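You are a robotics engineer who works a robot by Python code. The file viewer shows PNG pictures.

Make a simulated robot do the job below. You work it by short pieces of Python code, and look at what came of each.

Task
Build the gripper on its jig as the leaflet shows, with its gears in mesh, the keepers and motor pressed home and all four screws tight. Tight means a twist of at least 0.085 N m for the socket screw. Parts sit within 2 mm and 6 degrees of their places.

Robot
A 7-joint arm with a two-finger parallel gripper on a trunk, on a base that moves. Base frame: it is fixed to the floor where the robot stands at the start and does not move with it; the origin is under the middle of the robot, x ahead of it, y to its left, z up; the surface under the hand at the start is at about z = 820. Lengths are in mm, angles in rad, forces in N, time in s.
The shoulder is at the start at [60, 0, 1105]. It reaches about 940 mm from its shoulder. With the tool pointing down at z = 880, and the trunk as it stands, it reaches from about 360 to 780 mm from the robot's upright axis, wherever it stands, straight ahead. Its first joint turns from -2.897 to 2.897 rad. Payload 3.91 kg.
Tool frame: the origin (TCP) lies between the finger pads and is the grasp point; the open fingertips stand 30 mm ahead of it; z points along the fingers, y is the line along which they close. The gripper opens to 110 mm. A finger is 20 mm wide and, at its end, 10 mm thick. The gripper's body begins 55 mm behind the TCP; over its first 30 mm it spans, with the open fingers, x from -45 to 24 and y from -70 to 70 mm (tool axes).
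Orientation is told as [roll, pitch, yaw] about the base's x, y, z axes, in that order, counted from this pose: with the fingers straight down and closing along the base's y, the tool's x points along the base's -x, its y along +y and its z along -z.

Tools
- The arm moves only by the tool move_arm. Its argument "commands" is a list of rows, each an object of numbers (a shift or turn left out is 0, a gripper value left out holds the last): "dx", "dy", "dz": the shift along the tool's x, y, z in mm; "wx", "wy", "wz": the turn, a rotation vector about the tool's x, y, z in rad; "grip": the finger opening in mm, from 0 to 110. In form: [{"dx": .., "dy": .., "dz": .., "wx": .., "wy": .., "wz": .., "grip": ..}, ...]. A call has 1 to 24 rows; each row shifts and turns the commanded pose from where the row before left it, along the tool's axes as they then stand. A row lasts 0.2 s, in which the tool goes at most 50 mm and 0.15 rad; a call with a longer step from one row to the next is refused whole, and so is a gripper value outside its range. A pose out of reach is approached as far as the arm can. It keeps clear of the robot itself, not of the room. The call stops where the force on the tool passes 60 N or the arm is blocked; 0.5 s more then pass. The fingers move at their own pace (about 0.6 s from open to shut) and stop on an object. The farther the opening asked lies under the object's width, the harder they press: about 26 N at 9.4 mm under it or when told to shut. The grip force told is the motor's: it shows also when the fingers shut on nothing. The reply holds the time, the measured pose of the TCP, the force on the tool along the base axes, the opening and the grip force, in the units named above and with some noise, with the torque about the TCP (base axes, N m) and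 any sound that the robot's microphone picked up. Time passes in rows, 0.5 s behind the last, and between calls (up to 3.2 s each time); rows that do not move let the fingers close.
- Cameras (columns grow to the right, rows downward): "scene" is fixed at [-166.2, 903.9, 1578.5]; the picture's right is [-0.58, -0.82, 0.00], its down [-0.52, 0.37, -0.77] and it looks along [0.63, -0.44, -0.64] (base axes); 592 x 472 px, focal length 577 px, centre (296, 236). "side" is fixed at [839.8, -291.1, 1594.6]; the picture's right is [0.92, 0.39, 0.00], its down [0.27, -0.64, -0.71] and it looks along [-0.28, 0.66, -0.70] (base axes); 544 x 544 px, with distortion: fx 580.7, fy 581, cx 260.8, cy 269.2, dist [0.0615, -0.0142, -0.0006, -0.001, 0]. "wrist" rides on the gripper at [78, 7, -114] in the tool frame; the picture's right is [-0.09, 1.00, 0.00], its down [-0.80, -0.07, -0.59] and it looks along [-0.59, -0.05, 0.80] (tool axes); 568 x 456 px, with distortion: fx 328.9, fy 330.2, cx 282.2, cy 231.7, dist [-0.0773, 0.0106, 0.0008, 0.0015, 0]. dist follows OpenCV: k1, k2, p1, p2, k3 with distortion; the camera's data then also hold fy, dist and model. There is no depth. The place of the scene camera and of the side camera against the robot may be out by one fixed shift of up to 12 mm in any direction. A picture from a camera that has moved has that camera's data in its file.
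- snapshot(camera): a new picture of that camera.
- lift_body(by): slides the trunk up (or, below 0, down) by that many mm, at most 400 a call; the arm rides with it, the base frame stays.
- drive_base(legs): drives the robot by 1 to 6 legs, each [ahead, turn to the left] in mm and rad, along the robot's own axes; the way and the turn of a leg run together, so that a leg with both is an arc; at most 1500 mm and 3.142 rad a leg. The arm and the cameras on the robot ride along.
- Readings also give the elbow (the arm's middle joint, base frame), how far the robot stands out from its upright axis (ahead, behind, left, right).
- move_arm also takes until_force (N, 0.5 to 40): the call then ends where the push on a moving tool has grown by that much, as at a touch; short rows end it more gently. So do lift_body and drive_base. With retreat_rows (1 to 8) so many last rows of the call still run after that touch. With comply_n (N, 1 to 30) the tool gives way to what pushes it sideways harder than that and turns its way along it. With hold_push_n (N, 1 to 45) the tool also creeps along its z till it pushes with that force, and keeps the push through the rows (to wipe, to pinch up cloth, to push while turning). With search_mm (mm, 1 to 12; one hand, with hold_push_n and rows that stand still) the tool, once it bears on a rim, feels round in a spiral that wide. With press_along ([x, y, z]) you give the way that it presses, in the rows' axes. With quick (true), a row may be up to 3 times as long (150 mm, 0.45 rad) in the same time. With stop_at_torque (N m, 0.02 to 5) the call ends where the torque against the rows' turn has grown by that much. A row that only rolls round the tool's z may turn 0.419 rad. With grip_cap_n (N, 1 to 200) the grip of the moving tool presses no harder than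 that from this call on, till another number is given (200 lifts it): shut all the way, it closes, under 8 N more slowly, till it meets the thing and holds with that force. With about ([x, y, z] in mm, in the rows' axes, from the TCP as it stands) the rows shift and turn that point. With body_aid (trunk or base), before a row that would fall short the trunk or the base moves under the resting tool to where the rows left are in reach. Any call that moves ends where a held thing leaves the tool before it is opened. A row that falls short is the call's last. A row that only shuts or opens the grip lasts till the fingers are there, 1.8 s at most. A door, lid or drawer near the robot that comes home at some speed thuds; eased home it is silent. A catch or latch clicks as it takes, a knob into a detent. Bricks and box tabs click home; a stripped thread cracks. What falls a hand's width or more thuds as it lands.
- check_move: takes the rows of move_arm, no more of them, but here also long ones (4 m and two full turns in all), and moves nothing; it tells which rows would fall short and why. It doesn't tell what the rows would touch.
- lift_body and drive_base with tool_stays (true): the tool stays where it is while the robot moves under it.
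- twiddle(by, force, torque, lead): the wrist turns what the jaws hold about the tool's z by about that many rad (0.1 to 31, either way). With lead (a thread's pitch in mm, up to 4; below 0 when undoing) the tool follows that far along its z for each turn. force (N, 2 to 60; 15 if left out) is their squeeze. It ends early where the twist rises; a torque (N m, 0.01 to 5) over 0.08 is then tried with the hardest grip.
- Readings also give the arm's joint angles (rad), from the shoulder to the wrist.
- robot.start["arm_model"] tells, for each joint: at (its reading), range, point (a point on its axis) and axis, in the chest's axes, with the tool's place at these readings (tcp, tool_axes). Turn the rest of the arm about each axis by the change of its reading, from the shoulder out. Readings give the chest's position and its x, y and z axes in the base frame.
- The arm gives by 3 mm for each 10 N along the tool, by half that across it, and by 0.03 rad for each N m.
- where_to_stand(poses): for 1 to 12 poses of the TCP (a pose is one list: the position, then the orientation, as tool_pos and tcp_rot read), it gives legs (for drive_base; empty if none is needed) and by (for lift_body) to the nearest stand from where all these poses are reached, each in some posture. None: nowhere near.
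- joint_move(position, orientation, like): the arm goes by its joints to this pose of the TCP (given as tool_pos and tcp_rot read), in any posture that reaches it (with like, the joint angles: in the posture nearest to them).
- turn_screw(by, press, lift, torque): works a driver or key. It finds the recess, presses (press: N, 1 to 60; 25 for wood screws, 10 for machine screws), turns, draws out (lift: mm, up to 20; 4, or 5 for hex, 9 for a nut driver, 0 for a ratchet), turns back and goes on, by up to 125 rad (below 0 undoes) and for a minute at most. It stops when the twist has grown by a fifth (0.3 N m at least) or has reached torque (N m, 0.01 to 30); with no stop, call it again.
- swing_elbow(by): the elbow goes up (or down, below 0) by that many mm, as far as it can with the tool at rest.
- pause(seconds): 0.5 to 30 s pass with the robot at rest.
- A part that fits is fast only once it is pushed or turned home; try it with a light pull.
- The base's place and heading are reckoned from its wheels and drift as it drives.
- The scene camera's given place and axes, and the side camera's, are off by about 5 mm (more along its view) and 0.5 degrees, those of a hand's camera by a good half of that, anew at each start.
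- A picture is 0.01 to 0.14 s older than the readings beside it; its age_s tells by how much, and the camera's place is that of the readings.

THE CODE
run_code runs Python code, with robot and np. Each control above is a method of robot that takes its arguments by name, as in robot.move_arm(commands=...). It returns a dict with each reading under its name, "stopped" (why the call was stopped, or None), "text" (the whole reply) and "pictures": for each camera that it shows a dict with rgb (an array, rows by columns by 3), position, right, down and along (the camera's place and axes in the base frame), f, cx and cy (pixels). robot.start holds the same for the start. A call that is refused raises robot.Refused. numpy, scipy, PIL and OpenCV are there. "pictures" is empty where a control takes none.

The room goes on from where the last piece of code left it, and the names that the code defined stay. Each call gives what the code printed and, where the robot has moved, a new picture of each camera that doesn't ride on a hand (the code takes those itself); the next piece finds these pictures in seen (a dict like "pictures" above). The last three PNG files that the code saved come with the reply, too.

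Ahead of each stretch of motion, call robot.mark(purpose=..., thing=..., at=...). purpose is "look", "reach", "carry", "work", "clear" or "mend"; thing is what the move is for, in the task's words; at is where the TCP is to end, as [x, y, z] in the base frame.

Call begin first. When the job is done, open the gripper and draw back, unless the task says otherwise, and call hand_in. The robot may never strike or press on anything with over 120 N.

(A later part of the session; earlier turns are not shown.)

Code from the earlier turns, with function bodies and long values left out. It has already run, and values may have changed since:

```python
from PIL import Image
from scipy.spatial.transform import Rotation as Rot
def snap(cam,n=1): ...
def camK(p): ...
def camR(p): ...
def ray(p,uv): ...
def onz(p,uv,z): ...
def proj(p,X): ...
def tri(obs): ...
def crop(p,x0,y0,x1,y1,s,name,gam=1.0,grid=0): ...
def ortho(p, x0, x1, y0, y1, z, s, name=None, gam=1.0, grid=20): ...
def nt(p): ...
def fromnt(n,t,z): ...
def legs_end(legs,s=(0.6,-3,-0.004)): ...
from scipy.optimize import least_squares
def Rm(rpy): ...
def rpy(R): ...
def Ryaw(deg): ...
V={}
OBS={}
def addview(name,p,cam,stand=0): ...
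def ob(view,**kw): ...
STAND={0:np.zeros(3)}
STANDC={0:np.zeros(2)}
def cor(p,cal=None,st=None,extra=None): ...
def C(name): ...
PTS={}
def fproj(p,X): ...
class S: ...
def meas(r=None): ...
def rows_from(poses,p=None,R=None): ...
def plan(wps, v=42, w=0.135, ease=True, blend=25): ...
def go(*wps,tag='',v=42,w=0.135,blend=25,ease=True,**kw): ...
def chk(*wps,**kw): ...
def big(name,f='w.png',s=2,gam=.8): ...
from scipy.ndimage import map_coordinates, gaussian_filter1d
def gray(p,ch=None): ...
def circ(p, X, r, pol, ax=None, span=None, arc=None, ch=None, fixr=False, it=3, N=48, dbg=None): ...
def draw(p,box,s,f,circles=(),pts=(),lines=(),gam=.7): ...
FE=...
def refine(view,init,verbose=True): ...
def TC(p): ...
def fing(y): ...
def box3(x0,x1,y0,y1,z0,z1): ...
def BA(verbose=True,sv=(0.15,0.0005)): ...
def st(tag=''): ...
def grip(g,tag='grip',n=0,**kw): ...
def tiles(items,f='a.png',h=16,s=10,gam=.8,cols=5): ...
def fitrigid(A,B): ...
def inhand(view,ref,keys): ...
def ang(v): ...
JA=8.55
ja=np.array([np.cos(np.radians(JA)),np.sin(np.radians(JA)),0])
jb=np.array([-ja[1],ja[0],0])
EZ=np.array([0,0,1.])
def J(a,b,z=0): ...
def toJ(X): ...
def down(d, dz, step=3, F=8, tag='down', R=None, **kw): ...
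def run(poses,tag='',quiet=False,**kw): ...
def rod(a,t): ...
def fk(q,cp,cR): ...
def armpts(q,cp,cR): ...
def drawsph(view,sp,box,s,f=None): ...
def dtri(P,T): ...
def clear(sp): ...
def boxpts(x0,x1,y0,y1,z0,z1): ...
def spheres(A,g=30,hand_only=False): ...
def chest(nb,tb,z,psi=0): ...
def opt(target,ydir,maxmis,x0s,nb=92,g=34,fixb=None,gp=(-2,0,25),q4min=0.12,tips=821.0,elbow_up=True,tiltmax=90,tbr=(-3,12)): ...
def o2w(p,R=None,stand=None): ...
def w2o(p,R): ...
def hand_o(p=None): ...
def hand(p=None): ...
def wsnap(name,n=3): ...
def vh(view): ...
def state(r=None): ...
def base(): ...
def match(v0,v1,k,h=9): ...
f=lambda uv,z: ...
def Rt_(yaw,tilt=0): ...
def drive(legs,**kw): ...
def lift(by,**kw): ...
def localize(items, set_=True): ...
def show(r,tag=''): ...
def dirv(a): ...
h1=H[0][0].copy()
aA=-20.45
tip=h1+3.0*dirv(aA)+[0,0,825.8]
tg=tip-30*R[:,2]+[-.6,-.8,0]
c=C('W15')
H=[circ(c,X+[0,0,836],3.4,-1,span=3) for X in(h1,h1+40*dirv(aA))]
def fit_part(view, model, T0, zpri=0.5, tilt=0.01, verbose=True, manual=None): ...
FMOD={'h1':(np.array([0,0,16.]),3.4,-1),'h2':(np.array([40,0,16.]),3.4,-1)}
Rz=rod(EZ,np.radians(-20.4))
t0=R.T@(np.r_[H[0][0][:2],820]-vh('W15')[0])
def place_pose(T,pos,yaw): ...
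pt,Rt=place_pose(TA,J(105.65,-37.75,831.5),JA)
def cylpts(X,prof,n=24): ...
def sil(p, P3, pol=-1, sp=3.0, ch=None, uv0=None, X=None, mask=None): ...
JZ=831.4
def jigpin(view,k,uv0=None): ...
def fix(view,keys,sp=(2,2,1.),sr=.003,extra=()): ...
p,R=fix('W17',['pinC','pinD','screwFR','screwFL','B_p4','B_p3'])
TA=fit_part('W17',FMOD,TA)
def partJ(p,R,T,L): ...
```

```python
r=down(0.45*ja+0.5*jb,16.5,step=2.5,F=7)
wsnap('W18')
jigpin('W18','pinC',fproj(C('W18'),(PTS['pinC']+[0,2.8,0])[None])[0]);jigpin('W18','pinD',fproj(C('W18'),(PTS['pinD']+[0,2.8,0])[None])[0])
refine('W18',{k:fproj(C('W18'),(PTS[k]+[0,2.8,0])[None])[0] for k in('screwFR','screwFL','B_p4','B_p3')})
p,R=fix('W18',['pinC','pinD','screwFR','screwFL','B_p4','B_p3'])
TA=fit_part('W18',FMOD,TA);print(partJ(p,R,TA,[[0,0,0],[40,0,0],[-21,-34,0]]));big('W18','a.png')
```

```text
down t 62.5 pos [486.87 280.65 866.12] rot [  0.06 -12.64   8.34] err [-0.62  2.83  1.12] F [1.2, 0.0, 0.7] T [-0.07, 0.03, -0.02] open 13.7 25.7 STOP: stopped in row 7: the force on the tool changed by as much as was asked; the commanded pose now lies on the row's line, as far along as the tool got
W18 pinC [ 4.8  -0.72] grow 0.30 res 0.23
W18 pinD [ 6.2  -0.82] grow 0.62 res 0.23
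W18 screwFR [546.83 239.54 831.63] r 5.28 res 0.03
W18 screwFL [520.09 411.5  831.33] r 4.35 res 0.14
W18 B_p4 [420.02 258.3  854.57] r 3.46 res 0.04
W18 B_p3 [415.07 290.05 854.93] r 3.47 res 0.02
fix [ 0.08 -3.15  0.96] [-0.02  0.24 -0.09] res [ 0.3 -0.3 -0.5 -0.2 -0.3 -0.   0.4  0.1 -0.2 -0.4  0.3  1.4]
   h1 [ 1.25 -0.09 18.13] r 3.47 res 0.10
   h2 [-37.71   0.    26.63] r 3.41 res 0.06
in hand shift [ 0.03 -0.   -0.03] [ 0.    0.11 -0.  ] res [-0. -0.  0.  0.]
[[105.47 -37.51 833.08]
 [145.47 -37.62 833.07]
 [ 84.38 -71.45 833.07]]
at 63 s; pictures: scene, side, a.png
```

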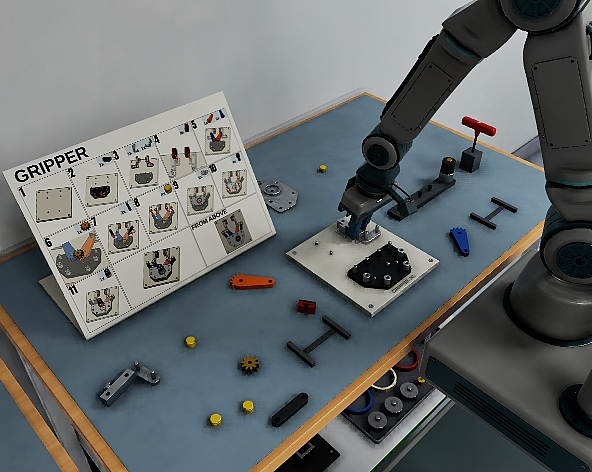

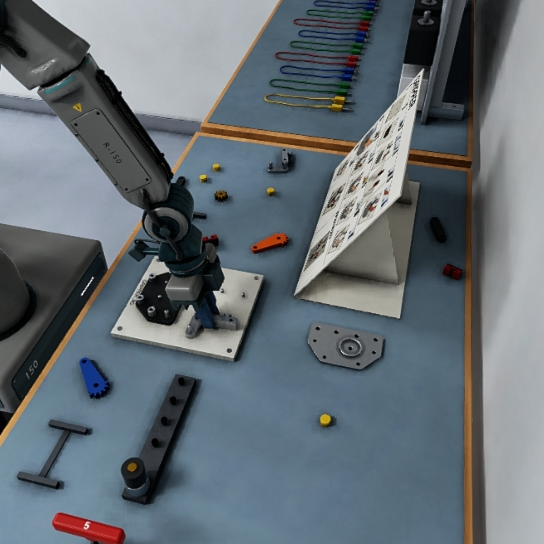

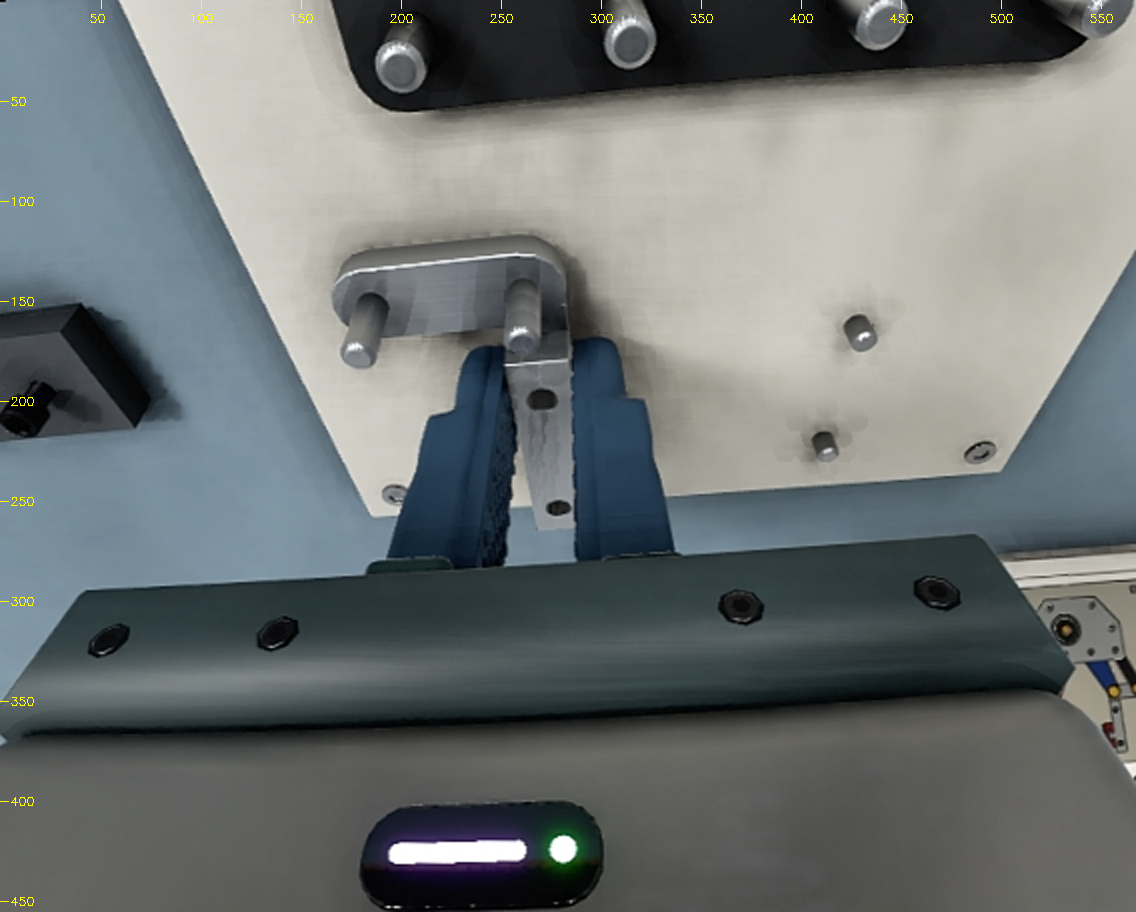

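```python
S.p=S.p+[0,-2.9,0]*0 if False else S.p
def rebase(dp):
    # shift the odometry->world offset by dp (world), keeping the commanded pose consistent
    STAND[max(STAND)+1]=STAND[S.stand]+[dp[0],dp[1],0];STANDC[max(STAND)]=STANDC[S.stand].copy();S.stand=max(STAND);S.p=S.p+[dp[0],dp[1],0]
rebase([0,-2.0])
robot.mark(purpose='clear',thing='right finger',at=list(S.p+[0,0,50]))
grip(34)
h1=PTS['fB_2'].copy();h1[2]=0;aB=ang(PTS['fB_1']-PTS['fB_2']);print(h1,aB)
R=Rt_(aB,12);tip=h1+3.0*dirv(aB)+[0,0,825.8];tg=tip-30*R[:,2]
r=go((S.p+[0,0,50],),(J(80,40,945),Rt_(30,12)))
wsnap('W19')
robot.mark(purpose='reach',thing='left finger',at=list(tg))
r=go((tg+[0,-60,85],Rt_(aB-10,12),36),(tg+[0,0,45],R))
wsnap('W20');big('W19','a.png');big('W20','b.png');c=C('W20')
H=[circ(c,X+[0,0,836],3.4,-1,span=4) for X in(h1,h1+40*dirv(aB))];print(H,np.linalg.norm(H[1][0]-H[0][0]),ang(H[1][0]-H[0][0]))
```

```text
grip t 63.1 pos [486.95 278.74 866.  ] rot [  0.05 -12.62   8.35] err [ 0.08  0.08 -0.12] F [0.5, -0.6, -0.3] T [0.01, 0.0, 0.0] open 33.7 0.1 
   > mean force: [0.05, -0.13, 0.41]
[428.48 790.19   0.  ] 113.98768739882257
 t 64.6 pos [454.69 348.12 946.44] rot [ -0.   -11.79  30.09] err [ 1.78 -2.57  1.44] F [-0.3, 0.1, 0.6] T [-0.01, 0.04, -0.01] open 33.7 0.1 
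 t 67.7 pos [430.45 783.44 900.82] rot [  0.34 -12.14 114.06] err [ 0.66 -3.79  0.68] F [-0.6, -1.0, -0.7] T [0.01, -0.03, 0.05] open 35.9 0.1 
[(array([431.26, 791.85, 836.  ]), np.float64(3.3983119658022534), np.float64(0.06443467724337393)), (array([414.5 , 828.35, 836.  ]), np.float64(3.405360420044663), np.float64(0.08870546892483408))] 40.16470827454397 114.67434219911401
at 68 s; pictures: scene, side, a.png, b.png
```

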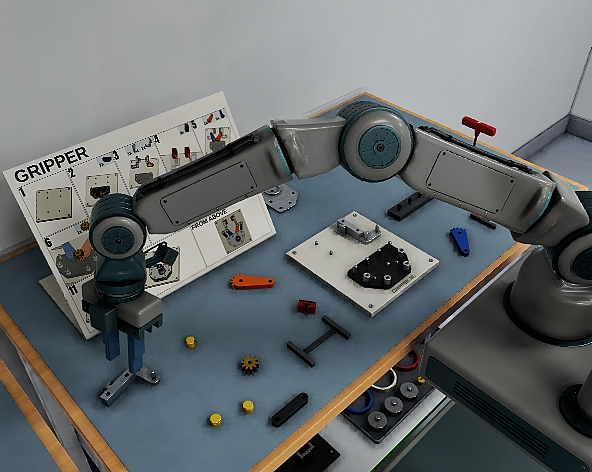

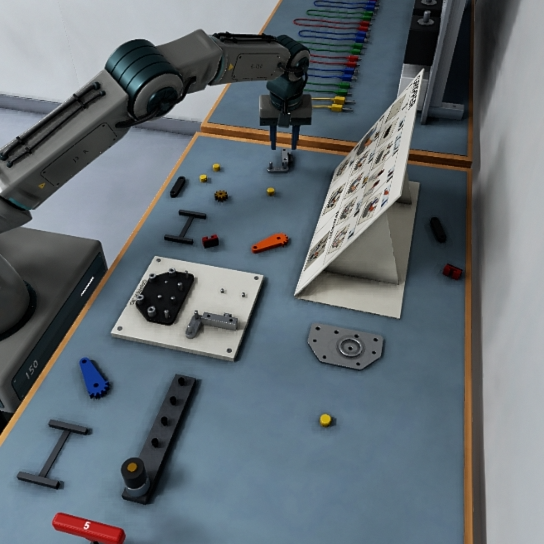

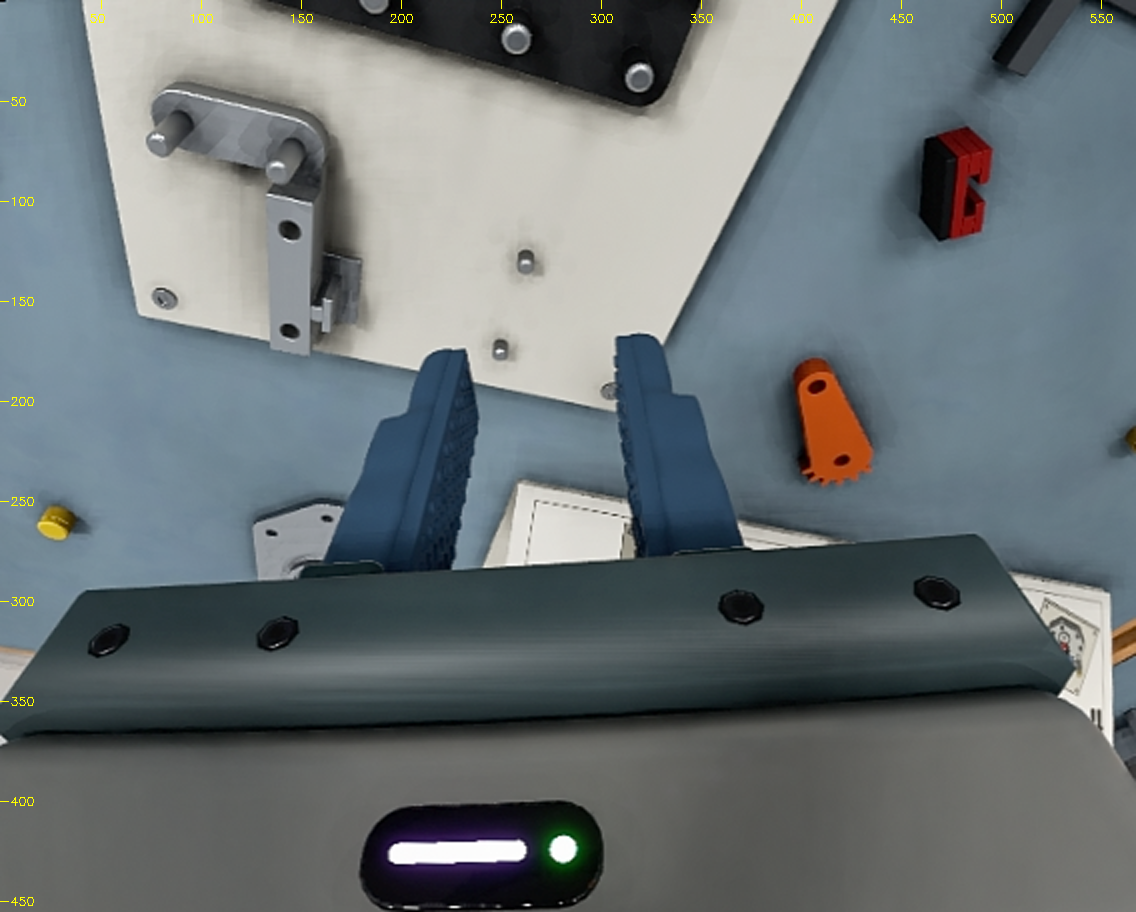

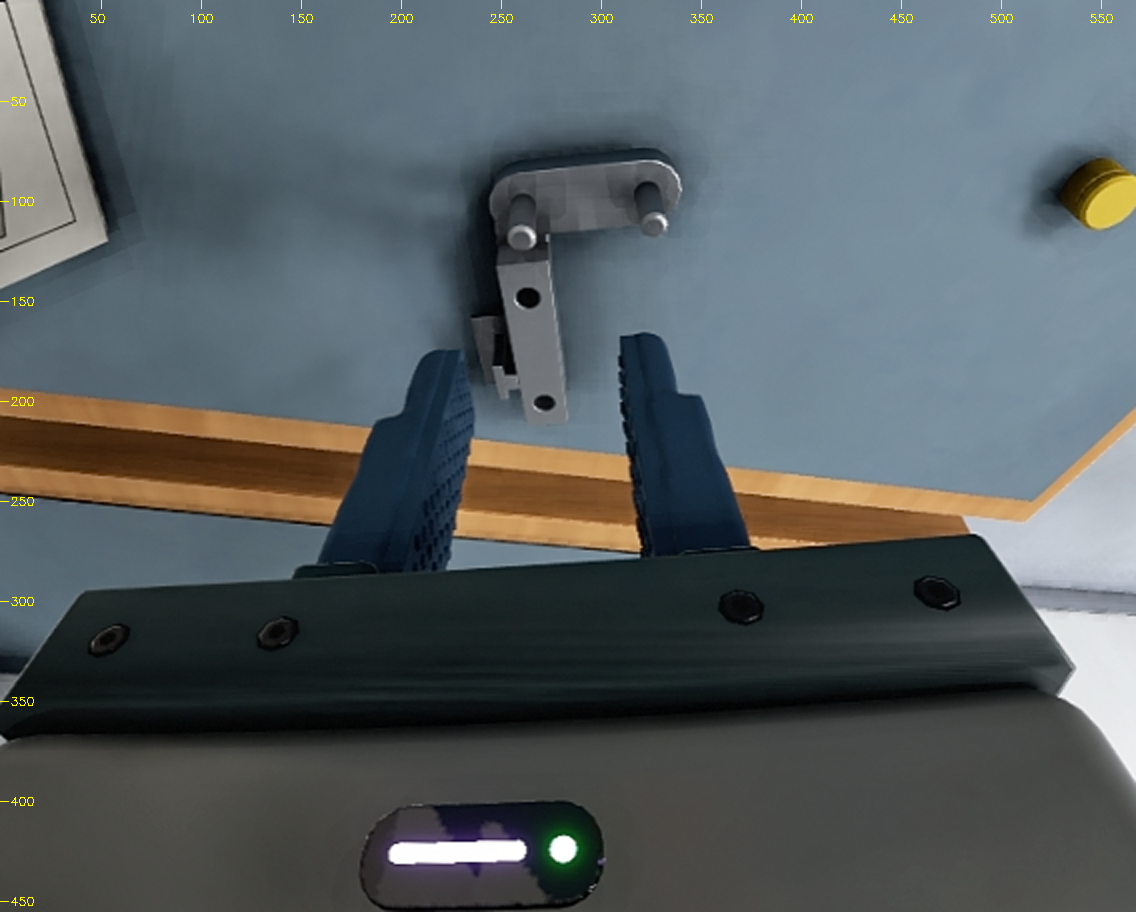

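```python
S.p=S.p-[-.6,2.8,0]
def run(poses,tag='',quiet=False,**kw):
    r=None
    k=int(np.ceil(len(poses)/24));sz=int(np.ceil(len(poses)/k))
    for i in range(0,len(poses),sz):
        ch=poses[i:i+sz];p0,R0_=S.p.copy(),S.R.copy();e0=hand()[0]-S.p
        r=robot.move_arm(commands=rows_from(ch),**kw);S.last=r
        S.p,S.R=ch[-1][0].copy(),ch[-1][1].copy()
        for c in ch:
            if c[2] is not None:S.g=c[2]
        if r['stopped'] and 'row\'s line' in str(r['stopped']):
            import re
            j=int(re.search(r'row (\d+)',r['stopped']).group(1))-1;a=ch[j-1][0] if j>0 else p0;b=ch[j][0];d=b-a
            s=(hand()[0]-e0-a)@d/max(d@d,1e-9);S.p=a+s*d;S.R=ch[j][1].copy()
        elif r['stopped']:
            S.p,S.R=hand();S.p=S.p-e0
        elif 'hold_push_n' in kw or 'comply_n' in kw:
            S.p=hand()[0]-e0
        if not quiet or r['stopped']: show(r,tag)
        if r['stopped']: break
    return r
def rel(tg):  # command that brings the hand (as now read) to tg
    return S.p+(np.array(tg)-hand()[0])
h1=H[0][0].copy();h1[2]=0;aB=114.67
R=Rt_(aB,12);tip=h1+3.0*dirv(aB)+[0,0,825.8];tg=tip-30*R[:,2]
r=go((rel(tg),R),v=15)
wsnap('W21');big('W21','a.png');c=C('W21')
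H=[circ(c,X+[0,0,836],3.4,-1,span=3) for X in(h1,h1+40*dirv(aB))];print(H,np.linalg.norm(H[1][0]-H[0][0]),ang(H[1][0]-H[0][0]))
p,R=hand();print([(x[0]-p)@R for x in H])
```

```text
t 69.0 pos [433.25 790.38 854.68] rot [  0.31 -12.06 114.48] err [0.7  0.49 0.22] F [0.2, 0.1, 0.0] T [0.03, -0.01, -0.01] open 35.9 0.1 
[(array([430.82, 791.94, 836.  ]), np.float64(3.445736790439309), np.float64(0.04352645840343079)), (array([414.08, 828.46, 836.  ]), np.float64(3.281418724002595), np.float64(0.053839584394403325))] 40.174703780688965 114.62259464097212
[array([ 1.53,  1.47, 18.79]), array([-37.76,   1.52,  27.18])]
at 69 s; pictures: scene, side, a.png
```

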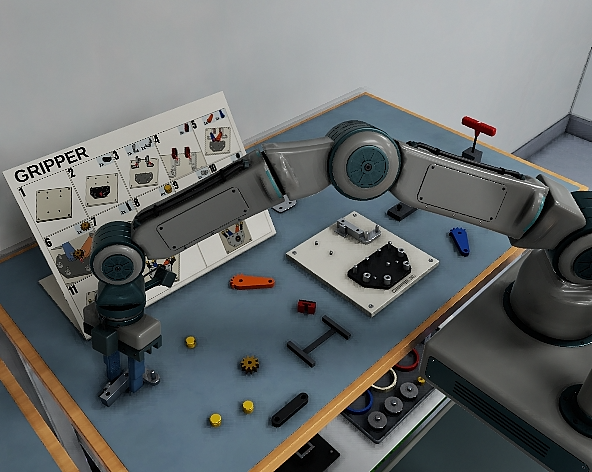

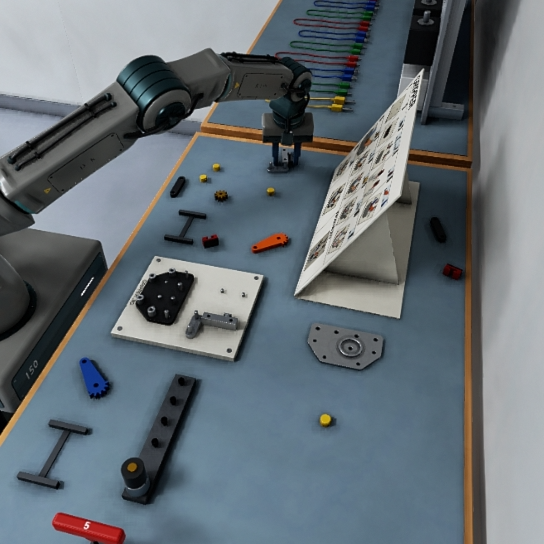

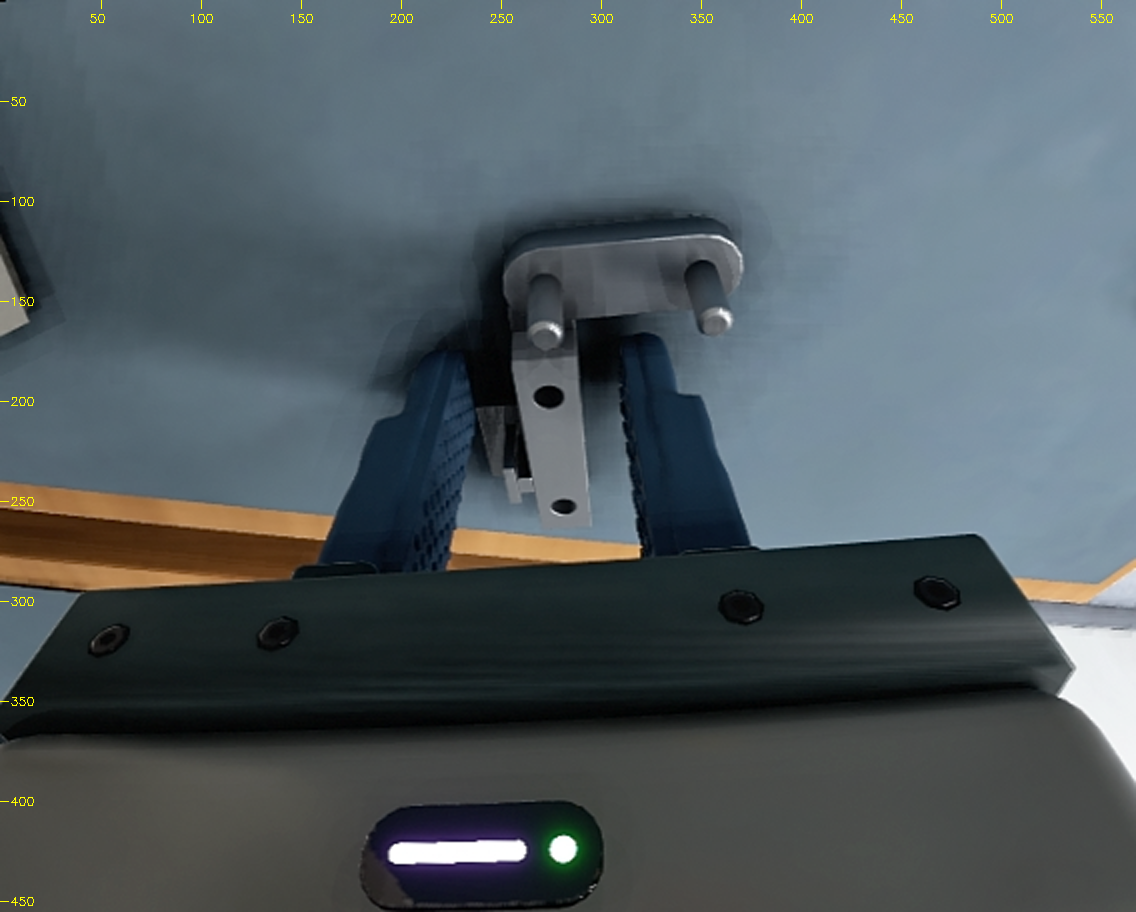

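```python
r=run([(S.p+1.3*S.R[:,1],S.R,None),(S.p+1.3*S.R[:,1],S.R,0)],'close')
wsnap('W22')
p,R=hand();Rz=rod(EZ,np.radians(114.6));t0=R.T@(np.r_[H[0][0][:2],820]-vh('W21')[0]);t0[1]=0
TB=fit_part('W22',FMOD,(R.T@Rz,t0))
pt,Rt=place_pose(TB,J(105.6,38.0,831.5),JA);print(pt,np.degrees(rpy(Rt)))
robot.mark(purpose='carry',thing='left finger',at=list(pt))
r=go((S.p+[0,0,60],),(pt+[-15,60,70],Rt),(pt+[0,0,45],Rt),(pt+[0,0,16],Rt),v=40)
wsnap('W23');big('W23','a.png')
# right finger as placed, measured in W19
refine('W19',dict(B_p1=(319.5,38.5),B_p2=(258,19.7),screwFR=(81.5,149.2)));jigpin('W19','pinC',(250.5,174.5));jigpin('W19','pinD',(263,130.5))
fix('W19',['B_p1','B_p2','screwFR','pinC','pinD']);c=V['W19']['fix']
for k,uv,z,rr,pol in(('R_h1',(145,115),847.5,3.4,-1),('R_h2',(145,165.3),847.5,3.4,-1),('R_pi',(139,85),854.6,3.4,0),('R_po',(79.5,71),854.6,3.4,0)):
    X=onz(c,uv,z)
    if pol:X=circ(c,X,rr,pol)[0]
    PTS[k]=X;FE[k]=(rr,pol or 1);print(k,toJ(X))
```

```text
close t 69.7 pos [432.11 790.4  853.83] rot [  0.33 -11.97 114.53] err [ 0.73  1.05 -0.64] F [-0.5, -0.2, -0.5] T [0.01, 0.01, 0.02] open 13.6 25.7 
   h1 [ 0.88 -0.2  18.92] r 3.59 res 0.03
   h2 [-38.39  -0.01  27.25] r 3.31 res 0.07
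in hand shift [ 0.64 -0.28  0.04] [ 0.   -0.13  0.27] res [ 0.  0. -0. -0.]
[475.55 352.17 866.16] [  0.33 -11.85   8.2 ]
 t 74.0 pos [478.88 353.92 884.1 ] rot [  0.52 -11.62   8.41] err [3.33 1.74 1.94] F [-0.5, 0.7, -0.3] T [0.0, 0.0, 0.0] open 13.6 26.2 
W19 B_p1 [406.39 353.56 855.67] r 3.46 res 0.04
W19 B_p2 [411.59 321.72 854.78] r 3.46 res 0.06
W19 screwFR [549.13 236.31 831.63] r 4.83 res 0.16
W19 pinC [-0.09  1.69] grow 0.16 res 0.10
W19 pinD [-0.21  1.82] grow 0.22 res 0.13
fix [-0.69  0.01 -0.37] [-0.12  0.15 -0.14] res [ 0.1  0.2 -0.1  0.1 -0.2  0.   0.1 -0.2  0.  -0.2]
R_h1 [106.36 -37.69 847.5 ]
R_h2 [146.53 -37.64 847.5 ]
R_pi [ 83.73 -38.92 854.6 ]
R_po [ 83.59 -71.25 854.6 ]
at 74 s; pictures: scene, side, a.png
```

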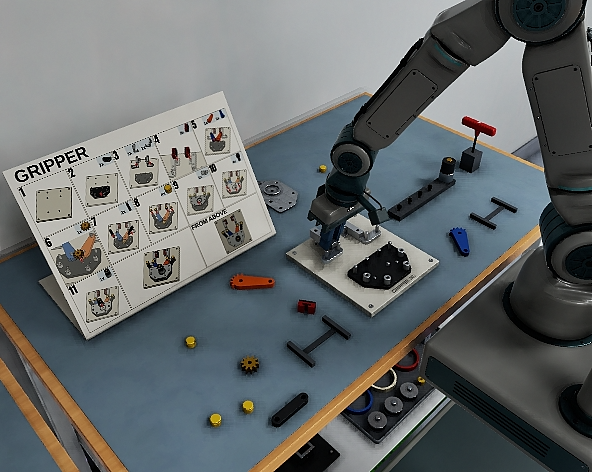

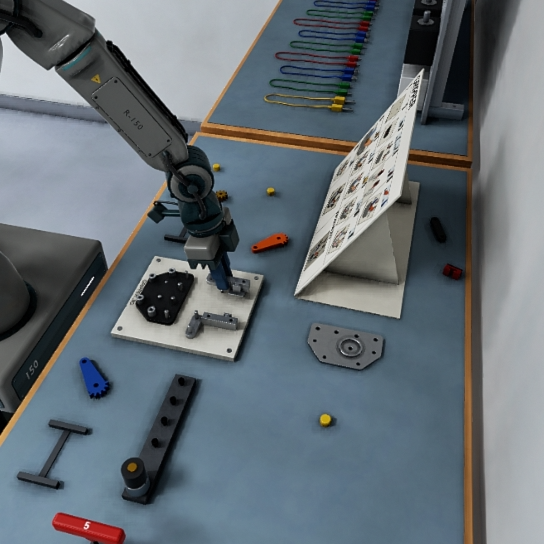

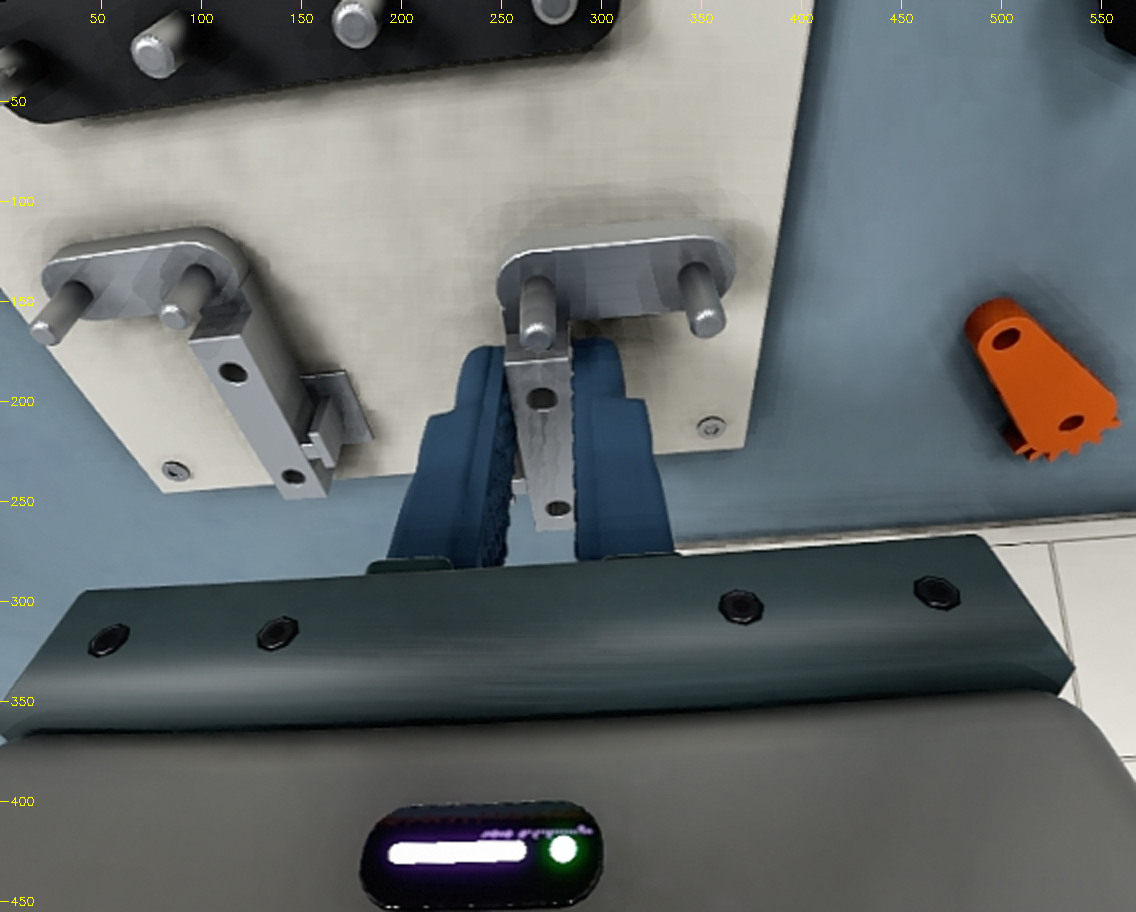

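```python
c=V['W19']['fix']
for k,uv in(('R_h1',(145,115)),('R_h2',(145,165.3))):
    PTS[k]=circ(c,onz(c,uv,848),3.4,-1)[0];print(toJ(PTS[k]))
refine('W23',dict(B_p3=(77.5,28),B_p2=(177.5,12),R_h1=(116.5,185.7),R_h2=(146.7,237.7),screwFL=(355.5,213.5),screwFR=(87.7,235)))
p,R=fix('W23',['B_p3','B_p2','R_h1','R_h2','screwFL','screwFR'])
TB=fit_part('W23',FMOD,TB);Pj=partJ(p,R,TB,[[0,0,0],[40,0,0],[-21,34,0]]);print(Pj,toJ(PTS['pinD']),toJ(PTS['pinC']))
```

```text
[106.05 -37.56 848.  ]
[146.11 -37.51 848.  ]
W23 B_p3 [416.61 287.1  854.93] r 3.48 res 0.03
W23 B_p2 [411.72 321.28 854.78] r 3.24 res 0.10
W23 R_h1 [491.25 277.17 848.  ] r 3.41 res 0.07
W23 R_h2 [530.96 283.08 848.  ] r 3.43 res 0.05
W23 screwFL [521.71 408.63 831.33] r 4.16 res 0.15
W23 screwFR [548.49 235.66 831.63] r 4.78 res 0.20
fix [-1.1   0.43  0.28] [0.1  0.05 0.08] res [-0.1  0.5 -0.  -0.4  0.4 -0.2  0.4 -0.3 -0.   0.4 -0.5  0.1]
   h1 [ 1.05 -0.2  18.84] r 3.54 res 0.05
   h2 [-38.2   -0.13  27.08] r 3.35 res 0.06
in hand shift [-0.14 -0.    0.03] [-0.   -0.09 -0.16] res [ 0.  0. -0. -0.]
[[107.83  40.01 849.74]
 [147.83  40.12 849.62]
 [ 86.74  73.95 849.97]] [105.58  38.02 834.06] [145.39  38.05 834.33]
at 74 s; pictures: none, as the robot has not moved
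```

```python
S.fo=np.array([-1.1,.4,.3]);S.n=100
def look(keys,verbose=False,n=3,**kw):
    S.n+=1;v='W%d'%S.n;wsnap(v,n);S.v=v;c=C(v);c0=dict(c);c0['position']=c['position']+S.fo;used=[]
    for k in keys:
        uv=fproj(c0,PTS[k][None])[0]
        if not(6<uv[0]<562 and 6<uv[1]<450):continue
        if k.startswith('pin'):jigpin(v,k,uv);used.append(k);continue
        X,r,res=circ(c0,PTS[k],*FE[k],span=2.6);X,r,res=circ(c0,X,*FE[k])
        ok=abs(r-FE[k][0])<.55 and res<.2
        if verbose or not ok:print('  ',k,X-PTS[k],'r %.2f res %.2f'%(r,res),'' if ok else 'DROPPED')
        if ok:ob(v,**{k:fproj(c0,X[None])[0]});used.append(k)
    p,R=fix(v,used,**kw);S.fo=p-vh(v)[0];return p,R
r=go((S.p-2.3*ja-2.05*jb-8.5*EZ,),v=10)
KS=['B_p3','B_p2','B_p1','R_h1','R_h2','screwFL','screwFR']
p,R=look(KS);Pj=partJ(p,R,TB,[[0,0,0],[40,0,0]]);print(Pj)
e=np.array([125.5,38.03])-Pj.mean(0)[:2];print('e',e)
if np.abs(e).max()<1.3:
    r=down(e[0]*ja+e[1]*jb,Pj[0,2]-831.8+2,step=2.5,F=7)
    p,R=look(KS);print(partJ(p,R,TB,[[0,0,0],[40,0,0]]))
```

```text
t 74.7 pos [474.89 352.22 874.43] rot [  0.62 -11.53   8.48] err [1.31 2.41 0.77] F [0.7, -0.4, -1.4] T [0.04, 0.0, 0.0] open 13.6 25.9 
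fix [-0.57 -0.49  0.38] [ 0.05  0.09 -0.03] res [-0.2 -0.  -0.   0.1  0.   0.1  0.4 -0.4  0.3 -0.3  0.1  0.1 -0.6  0.3]
[[103.94  37.96 840.17]
 [143.94  38.06 839.96]]
e [1.56 0.02]
at 75 s; pictures: scene, side
```

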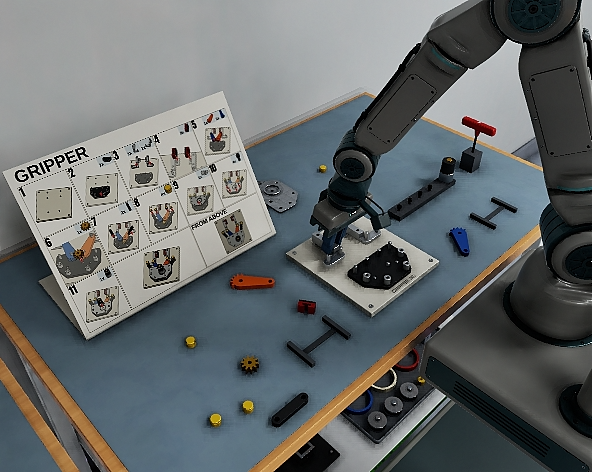

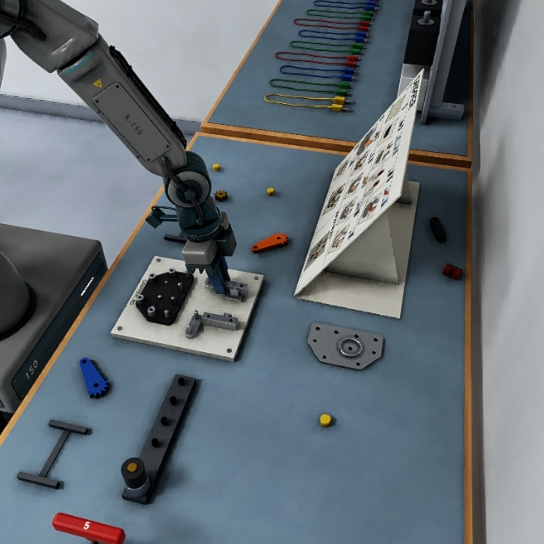

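```python
r=run([(S.p+1.4*ja-.5*EZ,S.R,None)]+[(S.p+1.4*ja-z*EZ,S.R,None) for z in(2,4,6,8,10.3)],'down',until_force=7)
p,R=look(KS);print(partJ(p,R,TB,[[0,0,0],[40,0,0]]))
```

```text
down t 76.2 pos [477.25 351.86 871.28] rot [  0.41 -11.89   8.46] err [2.28 1.84 0.77] F [2.7, 1.0, -2.1] T [-0.03, -0.06, 0.0] open 13.6 25.8 STOP: stopped in row 5: the force on the tool changed by as much as was asked; the commanded pose now lies on the row's line, as far along as the tool got
fix [-0.51  0.12  0.23] [0.07 0.02 0.14] res [-0.2  0.2  0.   0.5  0.  -0.4  0.3 -0.7  0.4 -0.5  0.   0.4 -0.6  0.4]
[[106.62  37.73 836.88]
 [146.62  37.91 836.97]]
at 76 s; pictures: scene, side
```

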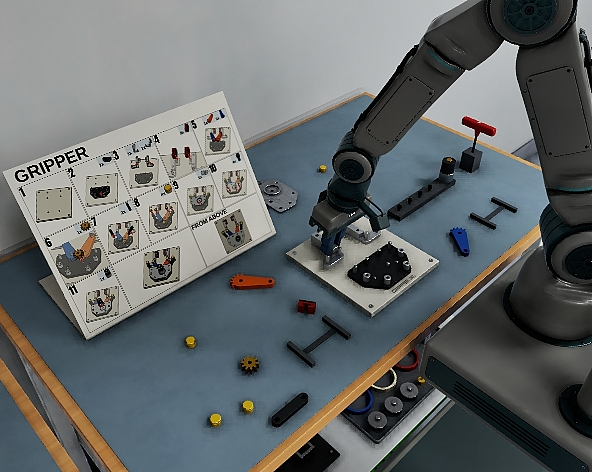

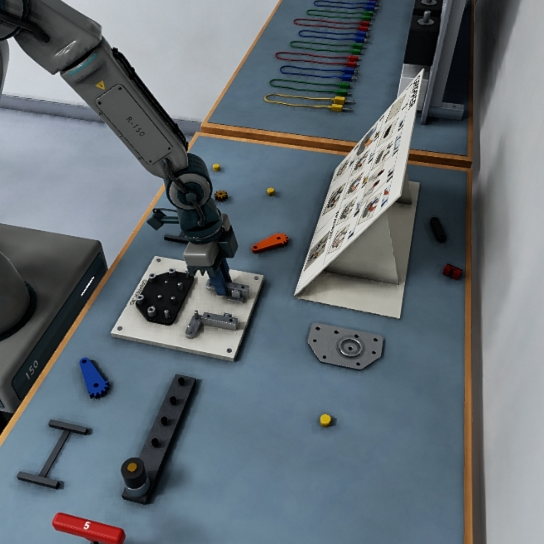

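```python
T2=fit_part(S.v,FMOD,TB);print(partJ(p,R,T2,[[0,0,0],[40,0,0]]))
a=draw(C(S.v),(220,100,400,280),4,None);b=draw(C('W23'),(220,100,400,280),4,None);Image.fromarray(np.hstack([a,b])).save('a.png')
print(S.last['text'])
```

```text
h1 [ 1.08 -0.18 18.81] r 3.50 res 0.05
   h2 [-38.12  -0.14  26.97] r 3.37 res 0.07
in hand shift [-0.02  0.02  0.01] [-0.   -0.04 -0.05] res [ 0.  0. -0. -0.]
[[106.6   37.75 836.89]
 [146.6   37.89 837.01]]
t: 76.2
tool_pos: [479.9, 352.6, 870.5]
tcp_rot: [0.009, -0.208, 0.148]
ft_force: [2.7, 1.0, -2.1]
ft_torque: [-0.03, -0.06, 0.0]
opening: 13.6
grasp_force: 25.8
joint angles: [-0.599, 0.337, -0.183, 2.295, -0.059, 0.323, 0.487]
elbow: [256.0, 249.1, 1356.4]
joints allow a turn about the tool's z of: [3.665, -4.538]
trunk travel left (down, up): [-456.0, 154.0]
robot x, y, heading: [72.8, 135.3, 0.143]
stands out: [465.0, 254.0, 265.0, 258.0]
chest position: [73.7, 136.5, 1012.1]
chest axes: [[0.9892, 0.1469, -0.0003], [-0.1469, 0.9892, -0.0003], [0.0003, 0.0004, 1.0]]
stopped in row 5: the force on the tool changed by as much as was asked; the commanded pose now lies on the row's line, as far along as the tool got
at 76 s; pictures: a.png
```

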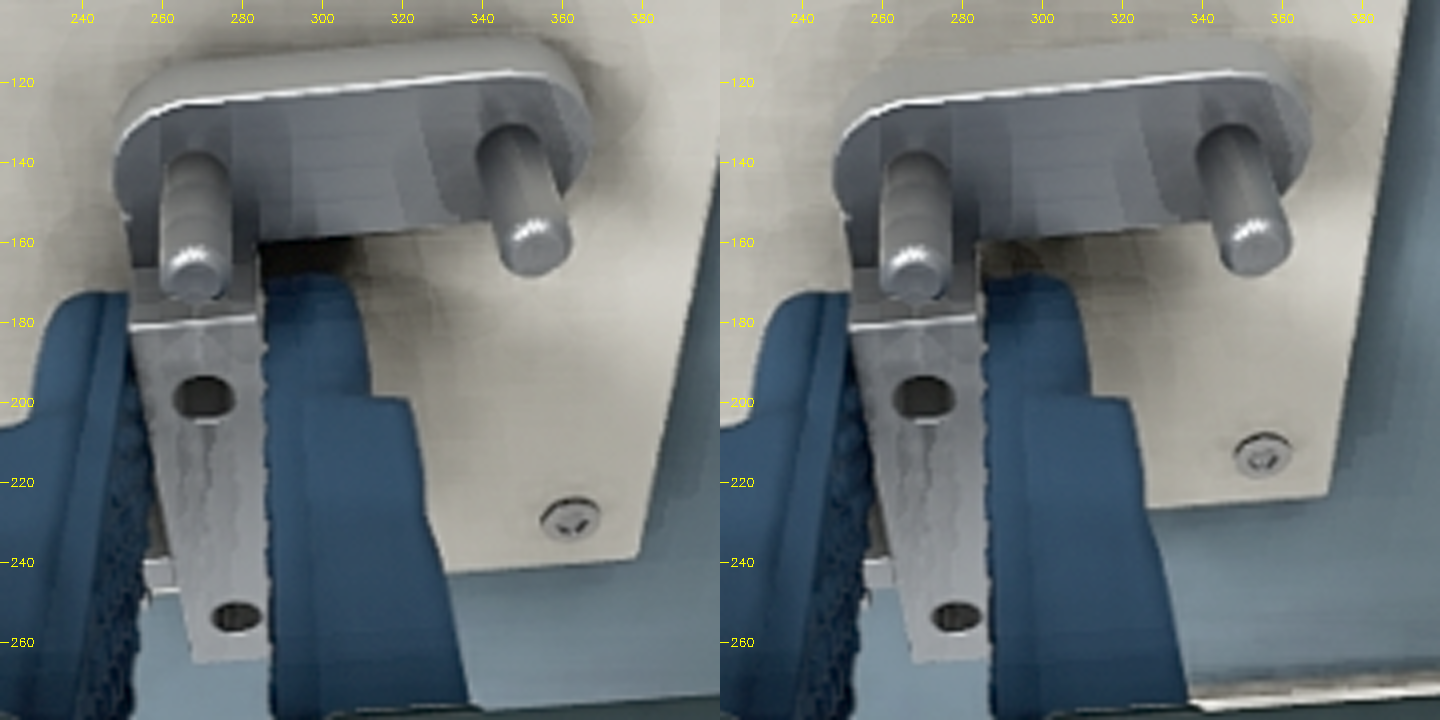

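```python
d=0.45*ja+0.1*jb
r=run([(S.p+d-z*EZ,S.R,None) for z in(1,2.5,4,5.5,7,8)],'down',until_force=12)
p,R=look(KS);print(partJ(p,R,TB,[[0,0,0],[40,0,0]]))
```

```text
down t 77.6 pos [477.11 352.22 865.98] rot [  0.54 -12.13   8.44] err [1.71 2.04 3.47] F [4.0, 1.5, 6.3] T [0.01, -0.06, 0.01] open 13.6 26.6 
   screwFR [0.2 0.5 0. ] r 5.05 res 0.21 DROPPED
fix [-0.43 -0.22  0.28] [0.21 0.23 0.11] res [-0.3  0.1 -0.  -0.   0.1  0.   0.2 -0.3  0.3 -0.  -0.1  0.2]
[[106.6   37.95 831.64]
 [146.6   38.1  831.76]]
at 78 s; pictures: scene, side
```

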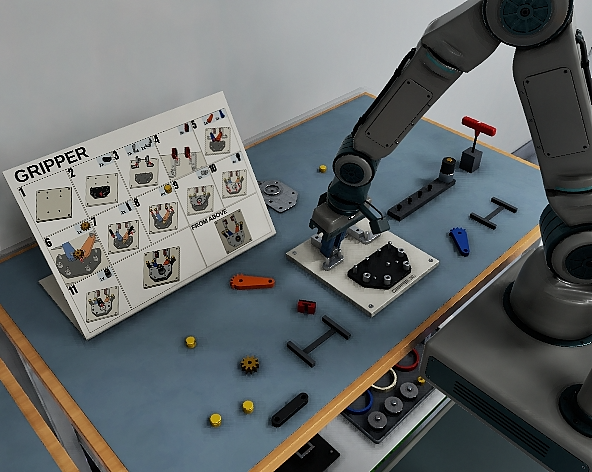

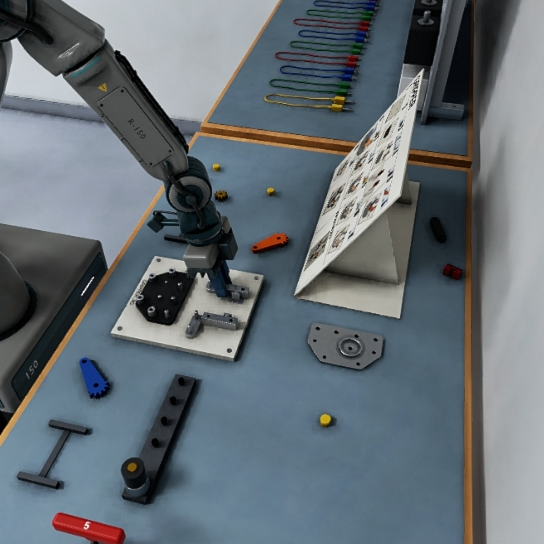

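```python
a=draw(C('W19'),(445,50,515,130),8,None);b=draw(C('SD3'),(195,226,227,254),20,None);c_=draw(C('SC3'),(290,291,322,319),20,None)
Image.fromarray(np.hstack([a[:560],b,c_])).save('a.png')
```

```text
at 78 s; pictures: a.png
```

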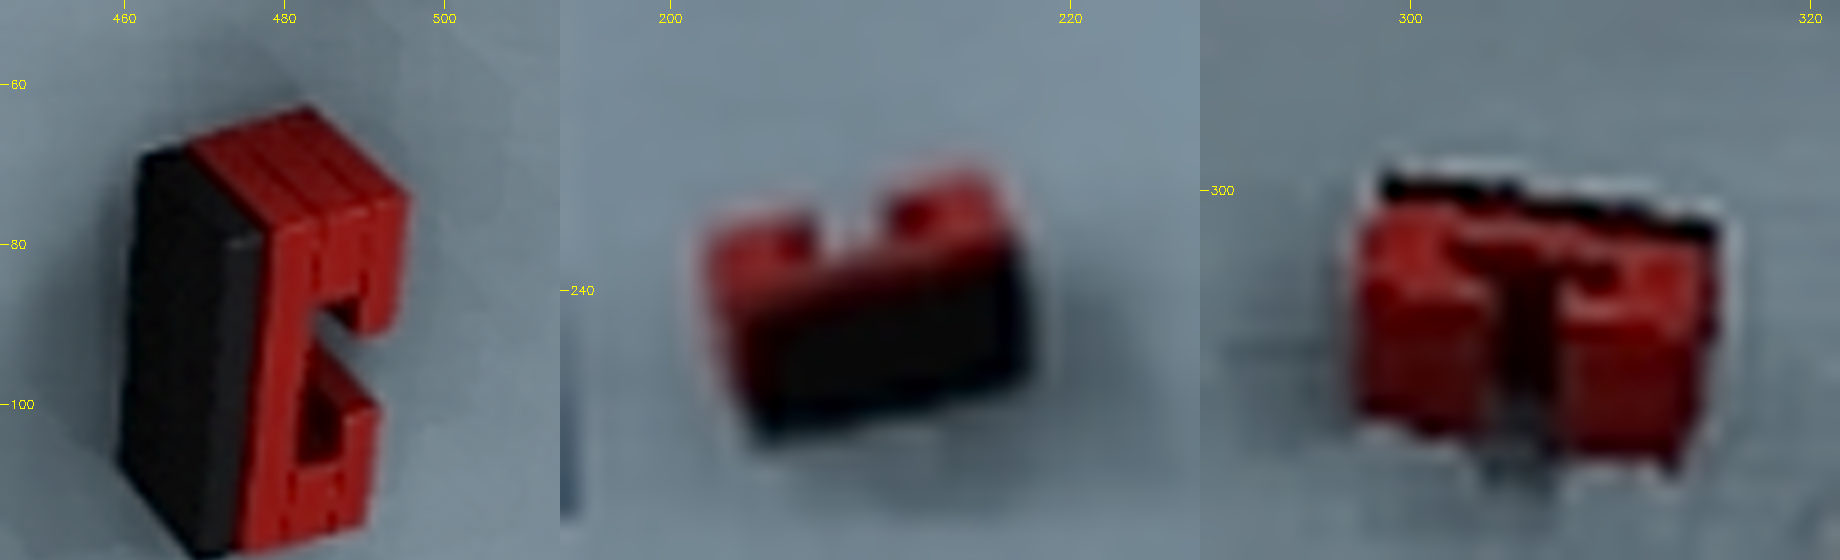

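```python
c=V['W19']['fix']
b=onz(c,(483.3,62.6),820);print('bottom corner',b)
for z in(836,838,840):
    P=onz(c,[(495.8,74),(490,114.8),(478,79),(474.5,118.5),(472.3,79.7)],z);print(z,P[:,:2].ravel(),np.linalg.norm(P[0]-P[1]),np.linalg.norm(P[0]-P[2]),np.linalg.norm(P[0]-P[4]),ang(P[1]-P[0]),ang(P[3]-P[2]))
```

```text
bottom corner [378.07 466.32 820.  ]
836 [378.28 467.68 399.71 487.58 385.89 459.87 406.71 479.86 387.91 456.89] 29.244467781528062 10.901129813022203 14.46253935168459 42.8779911684522 43.83876820279957
838 [378.14 466.1  399.36 485.8  385.67 458.37 406.28 478.16 387.68 455.42] 28.953167885154965 10.792545242134915 14.318480097609168 42.87799116845224 43.838768202799514
840 [378.   464.52 399.01 484.02 385.46 456.87 405.86 476.46 387.44 453.95] 28.661867988781783 10.683960671247666 14.174420843533824 42.87799116845227 43.838768202799464
at 78 s; pictures: none, as the robot has not moved
```

```python
S.p=S.p+[1.2,1.5,1.0]*0 if False else S.p
robot.mark(purpose='clear',thing='left finger',at=list(S.p+[0,0,45]))
r=run([(S.p+[0,0,1.5],S.R,34)],'open')
pf=np.array([388.9,476.3,0]) # middle of the pad's slot-side face
aP=133.3;tg=pf-11*dirv(aP)+[0,0,859.5]
robot.mark(purpose='reach',thing='pad',at=list(tg))
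r=go((S.p+[0,0,50],),(tg+[0,0,48],Ryaw(aP-180),44))
wsnap('W30');big('W30','a.png')
```

```text
open t 78.2 pos [476.3  351.87 864.71] rot [  0.48 -11.51   8.44] err [0.9  1.69 0.7 ] F [0.2, -0.2, 0.2] T [0.0, -0.01, -0.03] open 33.4 0.0 
 t 80.7 pos [397.94 469.48 908.29] rot [ -0.26   0.18 -46.52] err [1.5  1.19 0.79] F [-0.1, 0.0, -0.4] T [0.01, 0.02, 0.02] open 43.6 0.0
at 81 s; pictures: scene, side, a.png
```

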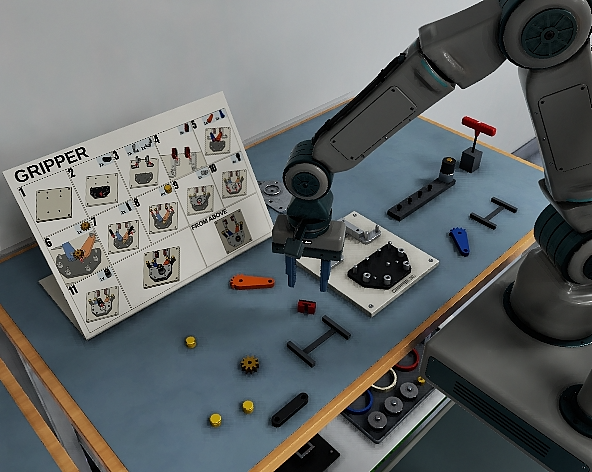

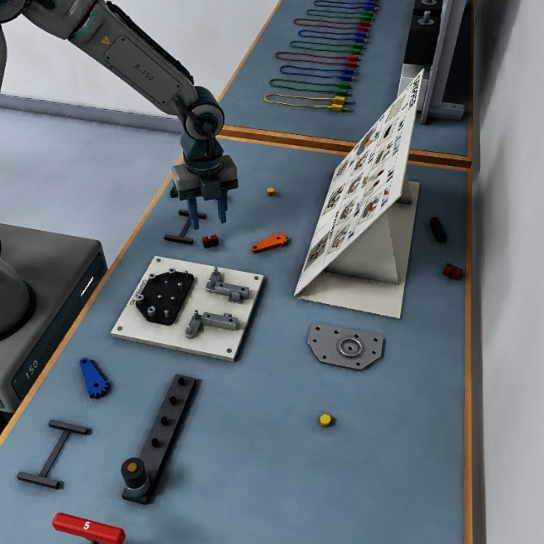

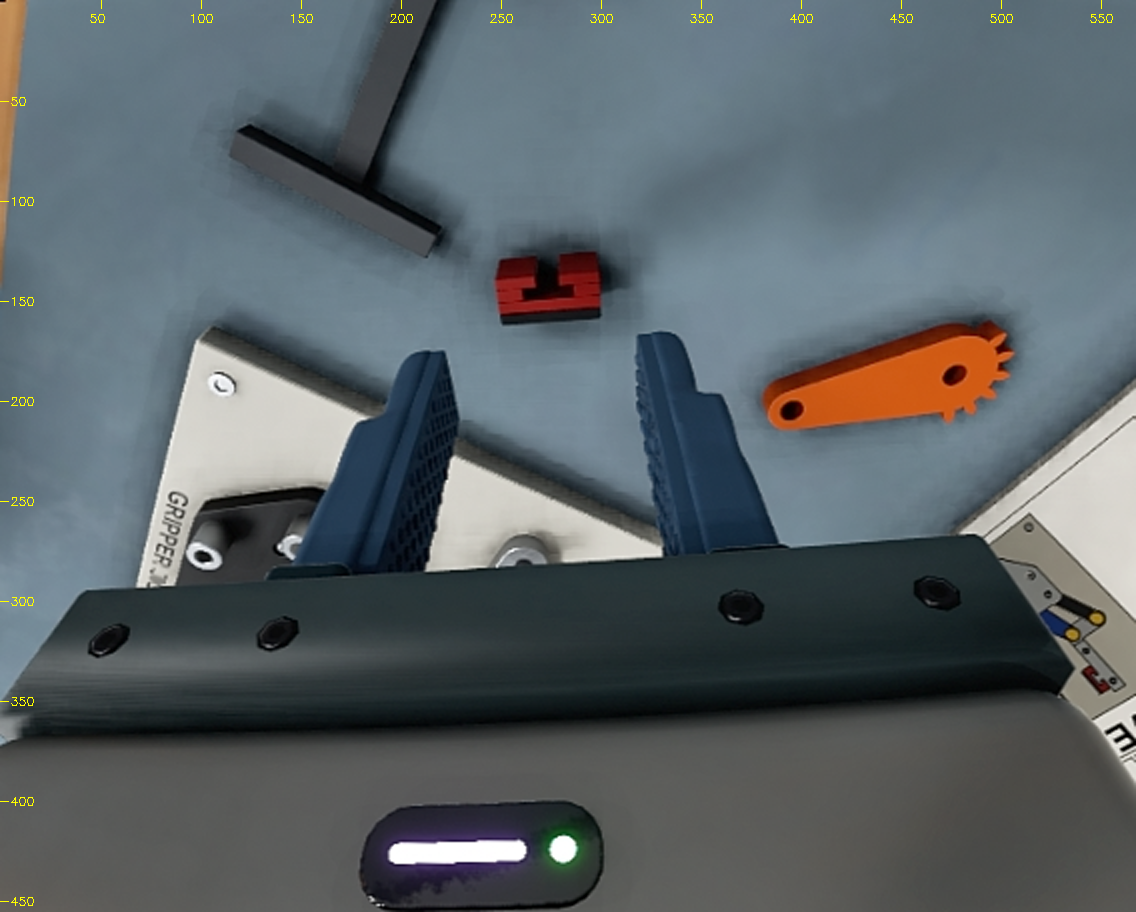

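```python
crop(V['W30'],235,115,315,175,14,'a.png',.6,5)
c=C('W30');p,R=hand();print('H bar end in tool',(onz(c,[(217.5,118),(213,127.5)],828)-p)@R)
```

```text
H bar end in tool [[ 21.01 -30.37  80.5 ]
 [ 15.76 -34.07  80.5 ]]
at 81 s; pictures: a.png
```

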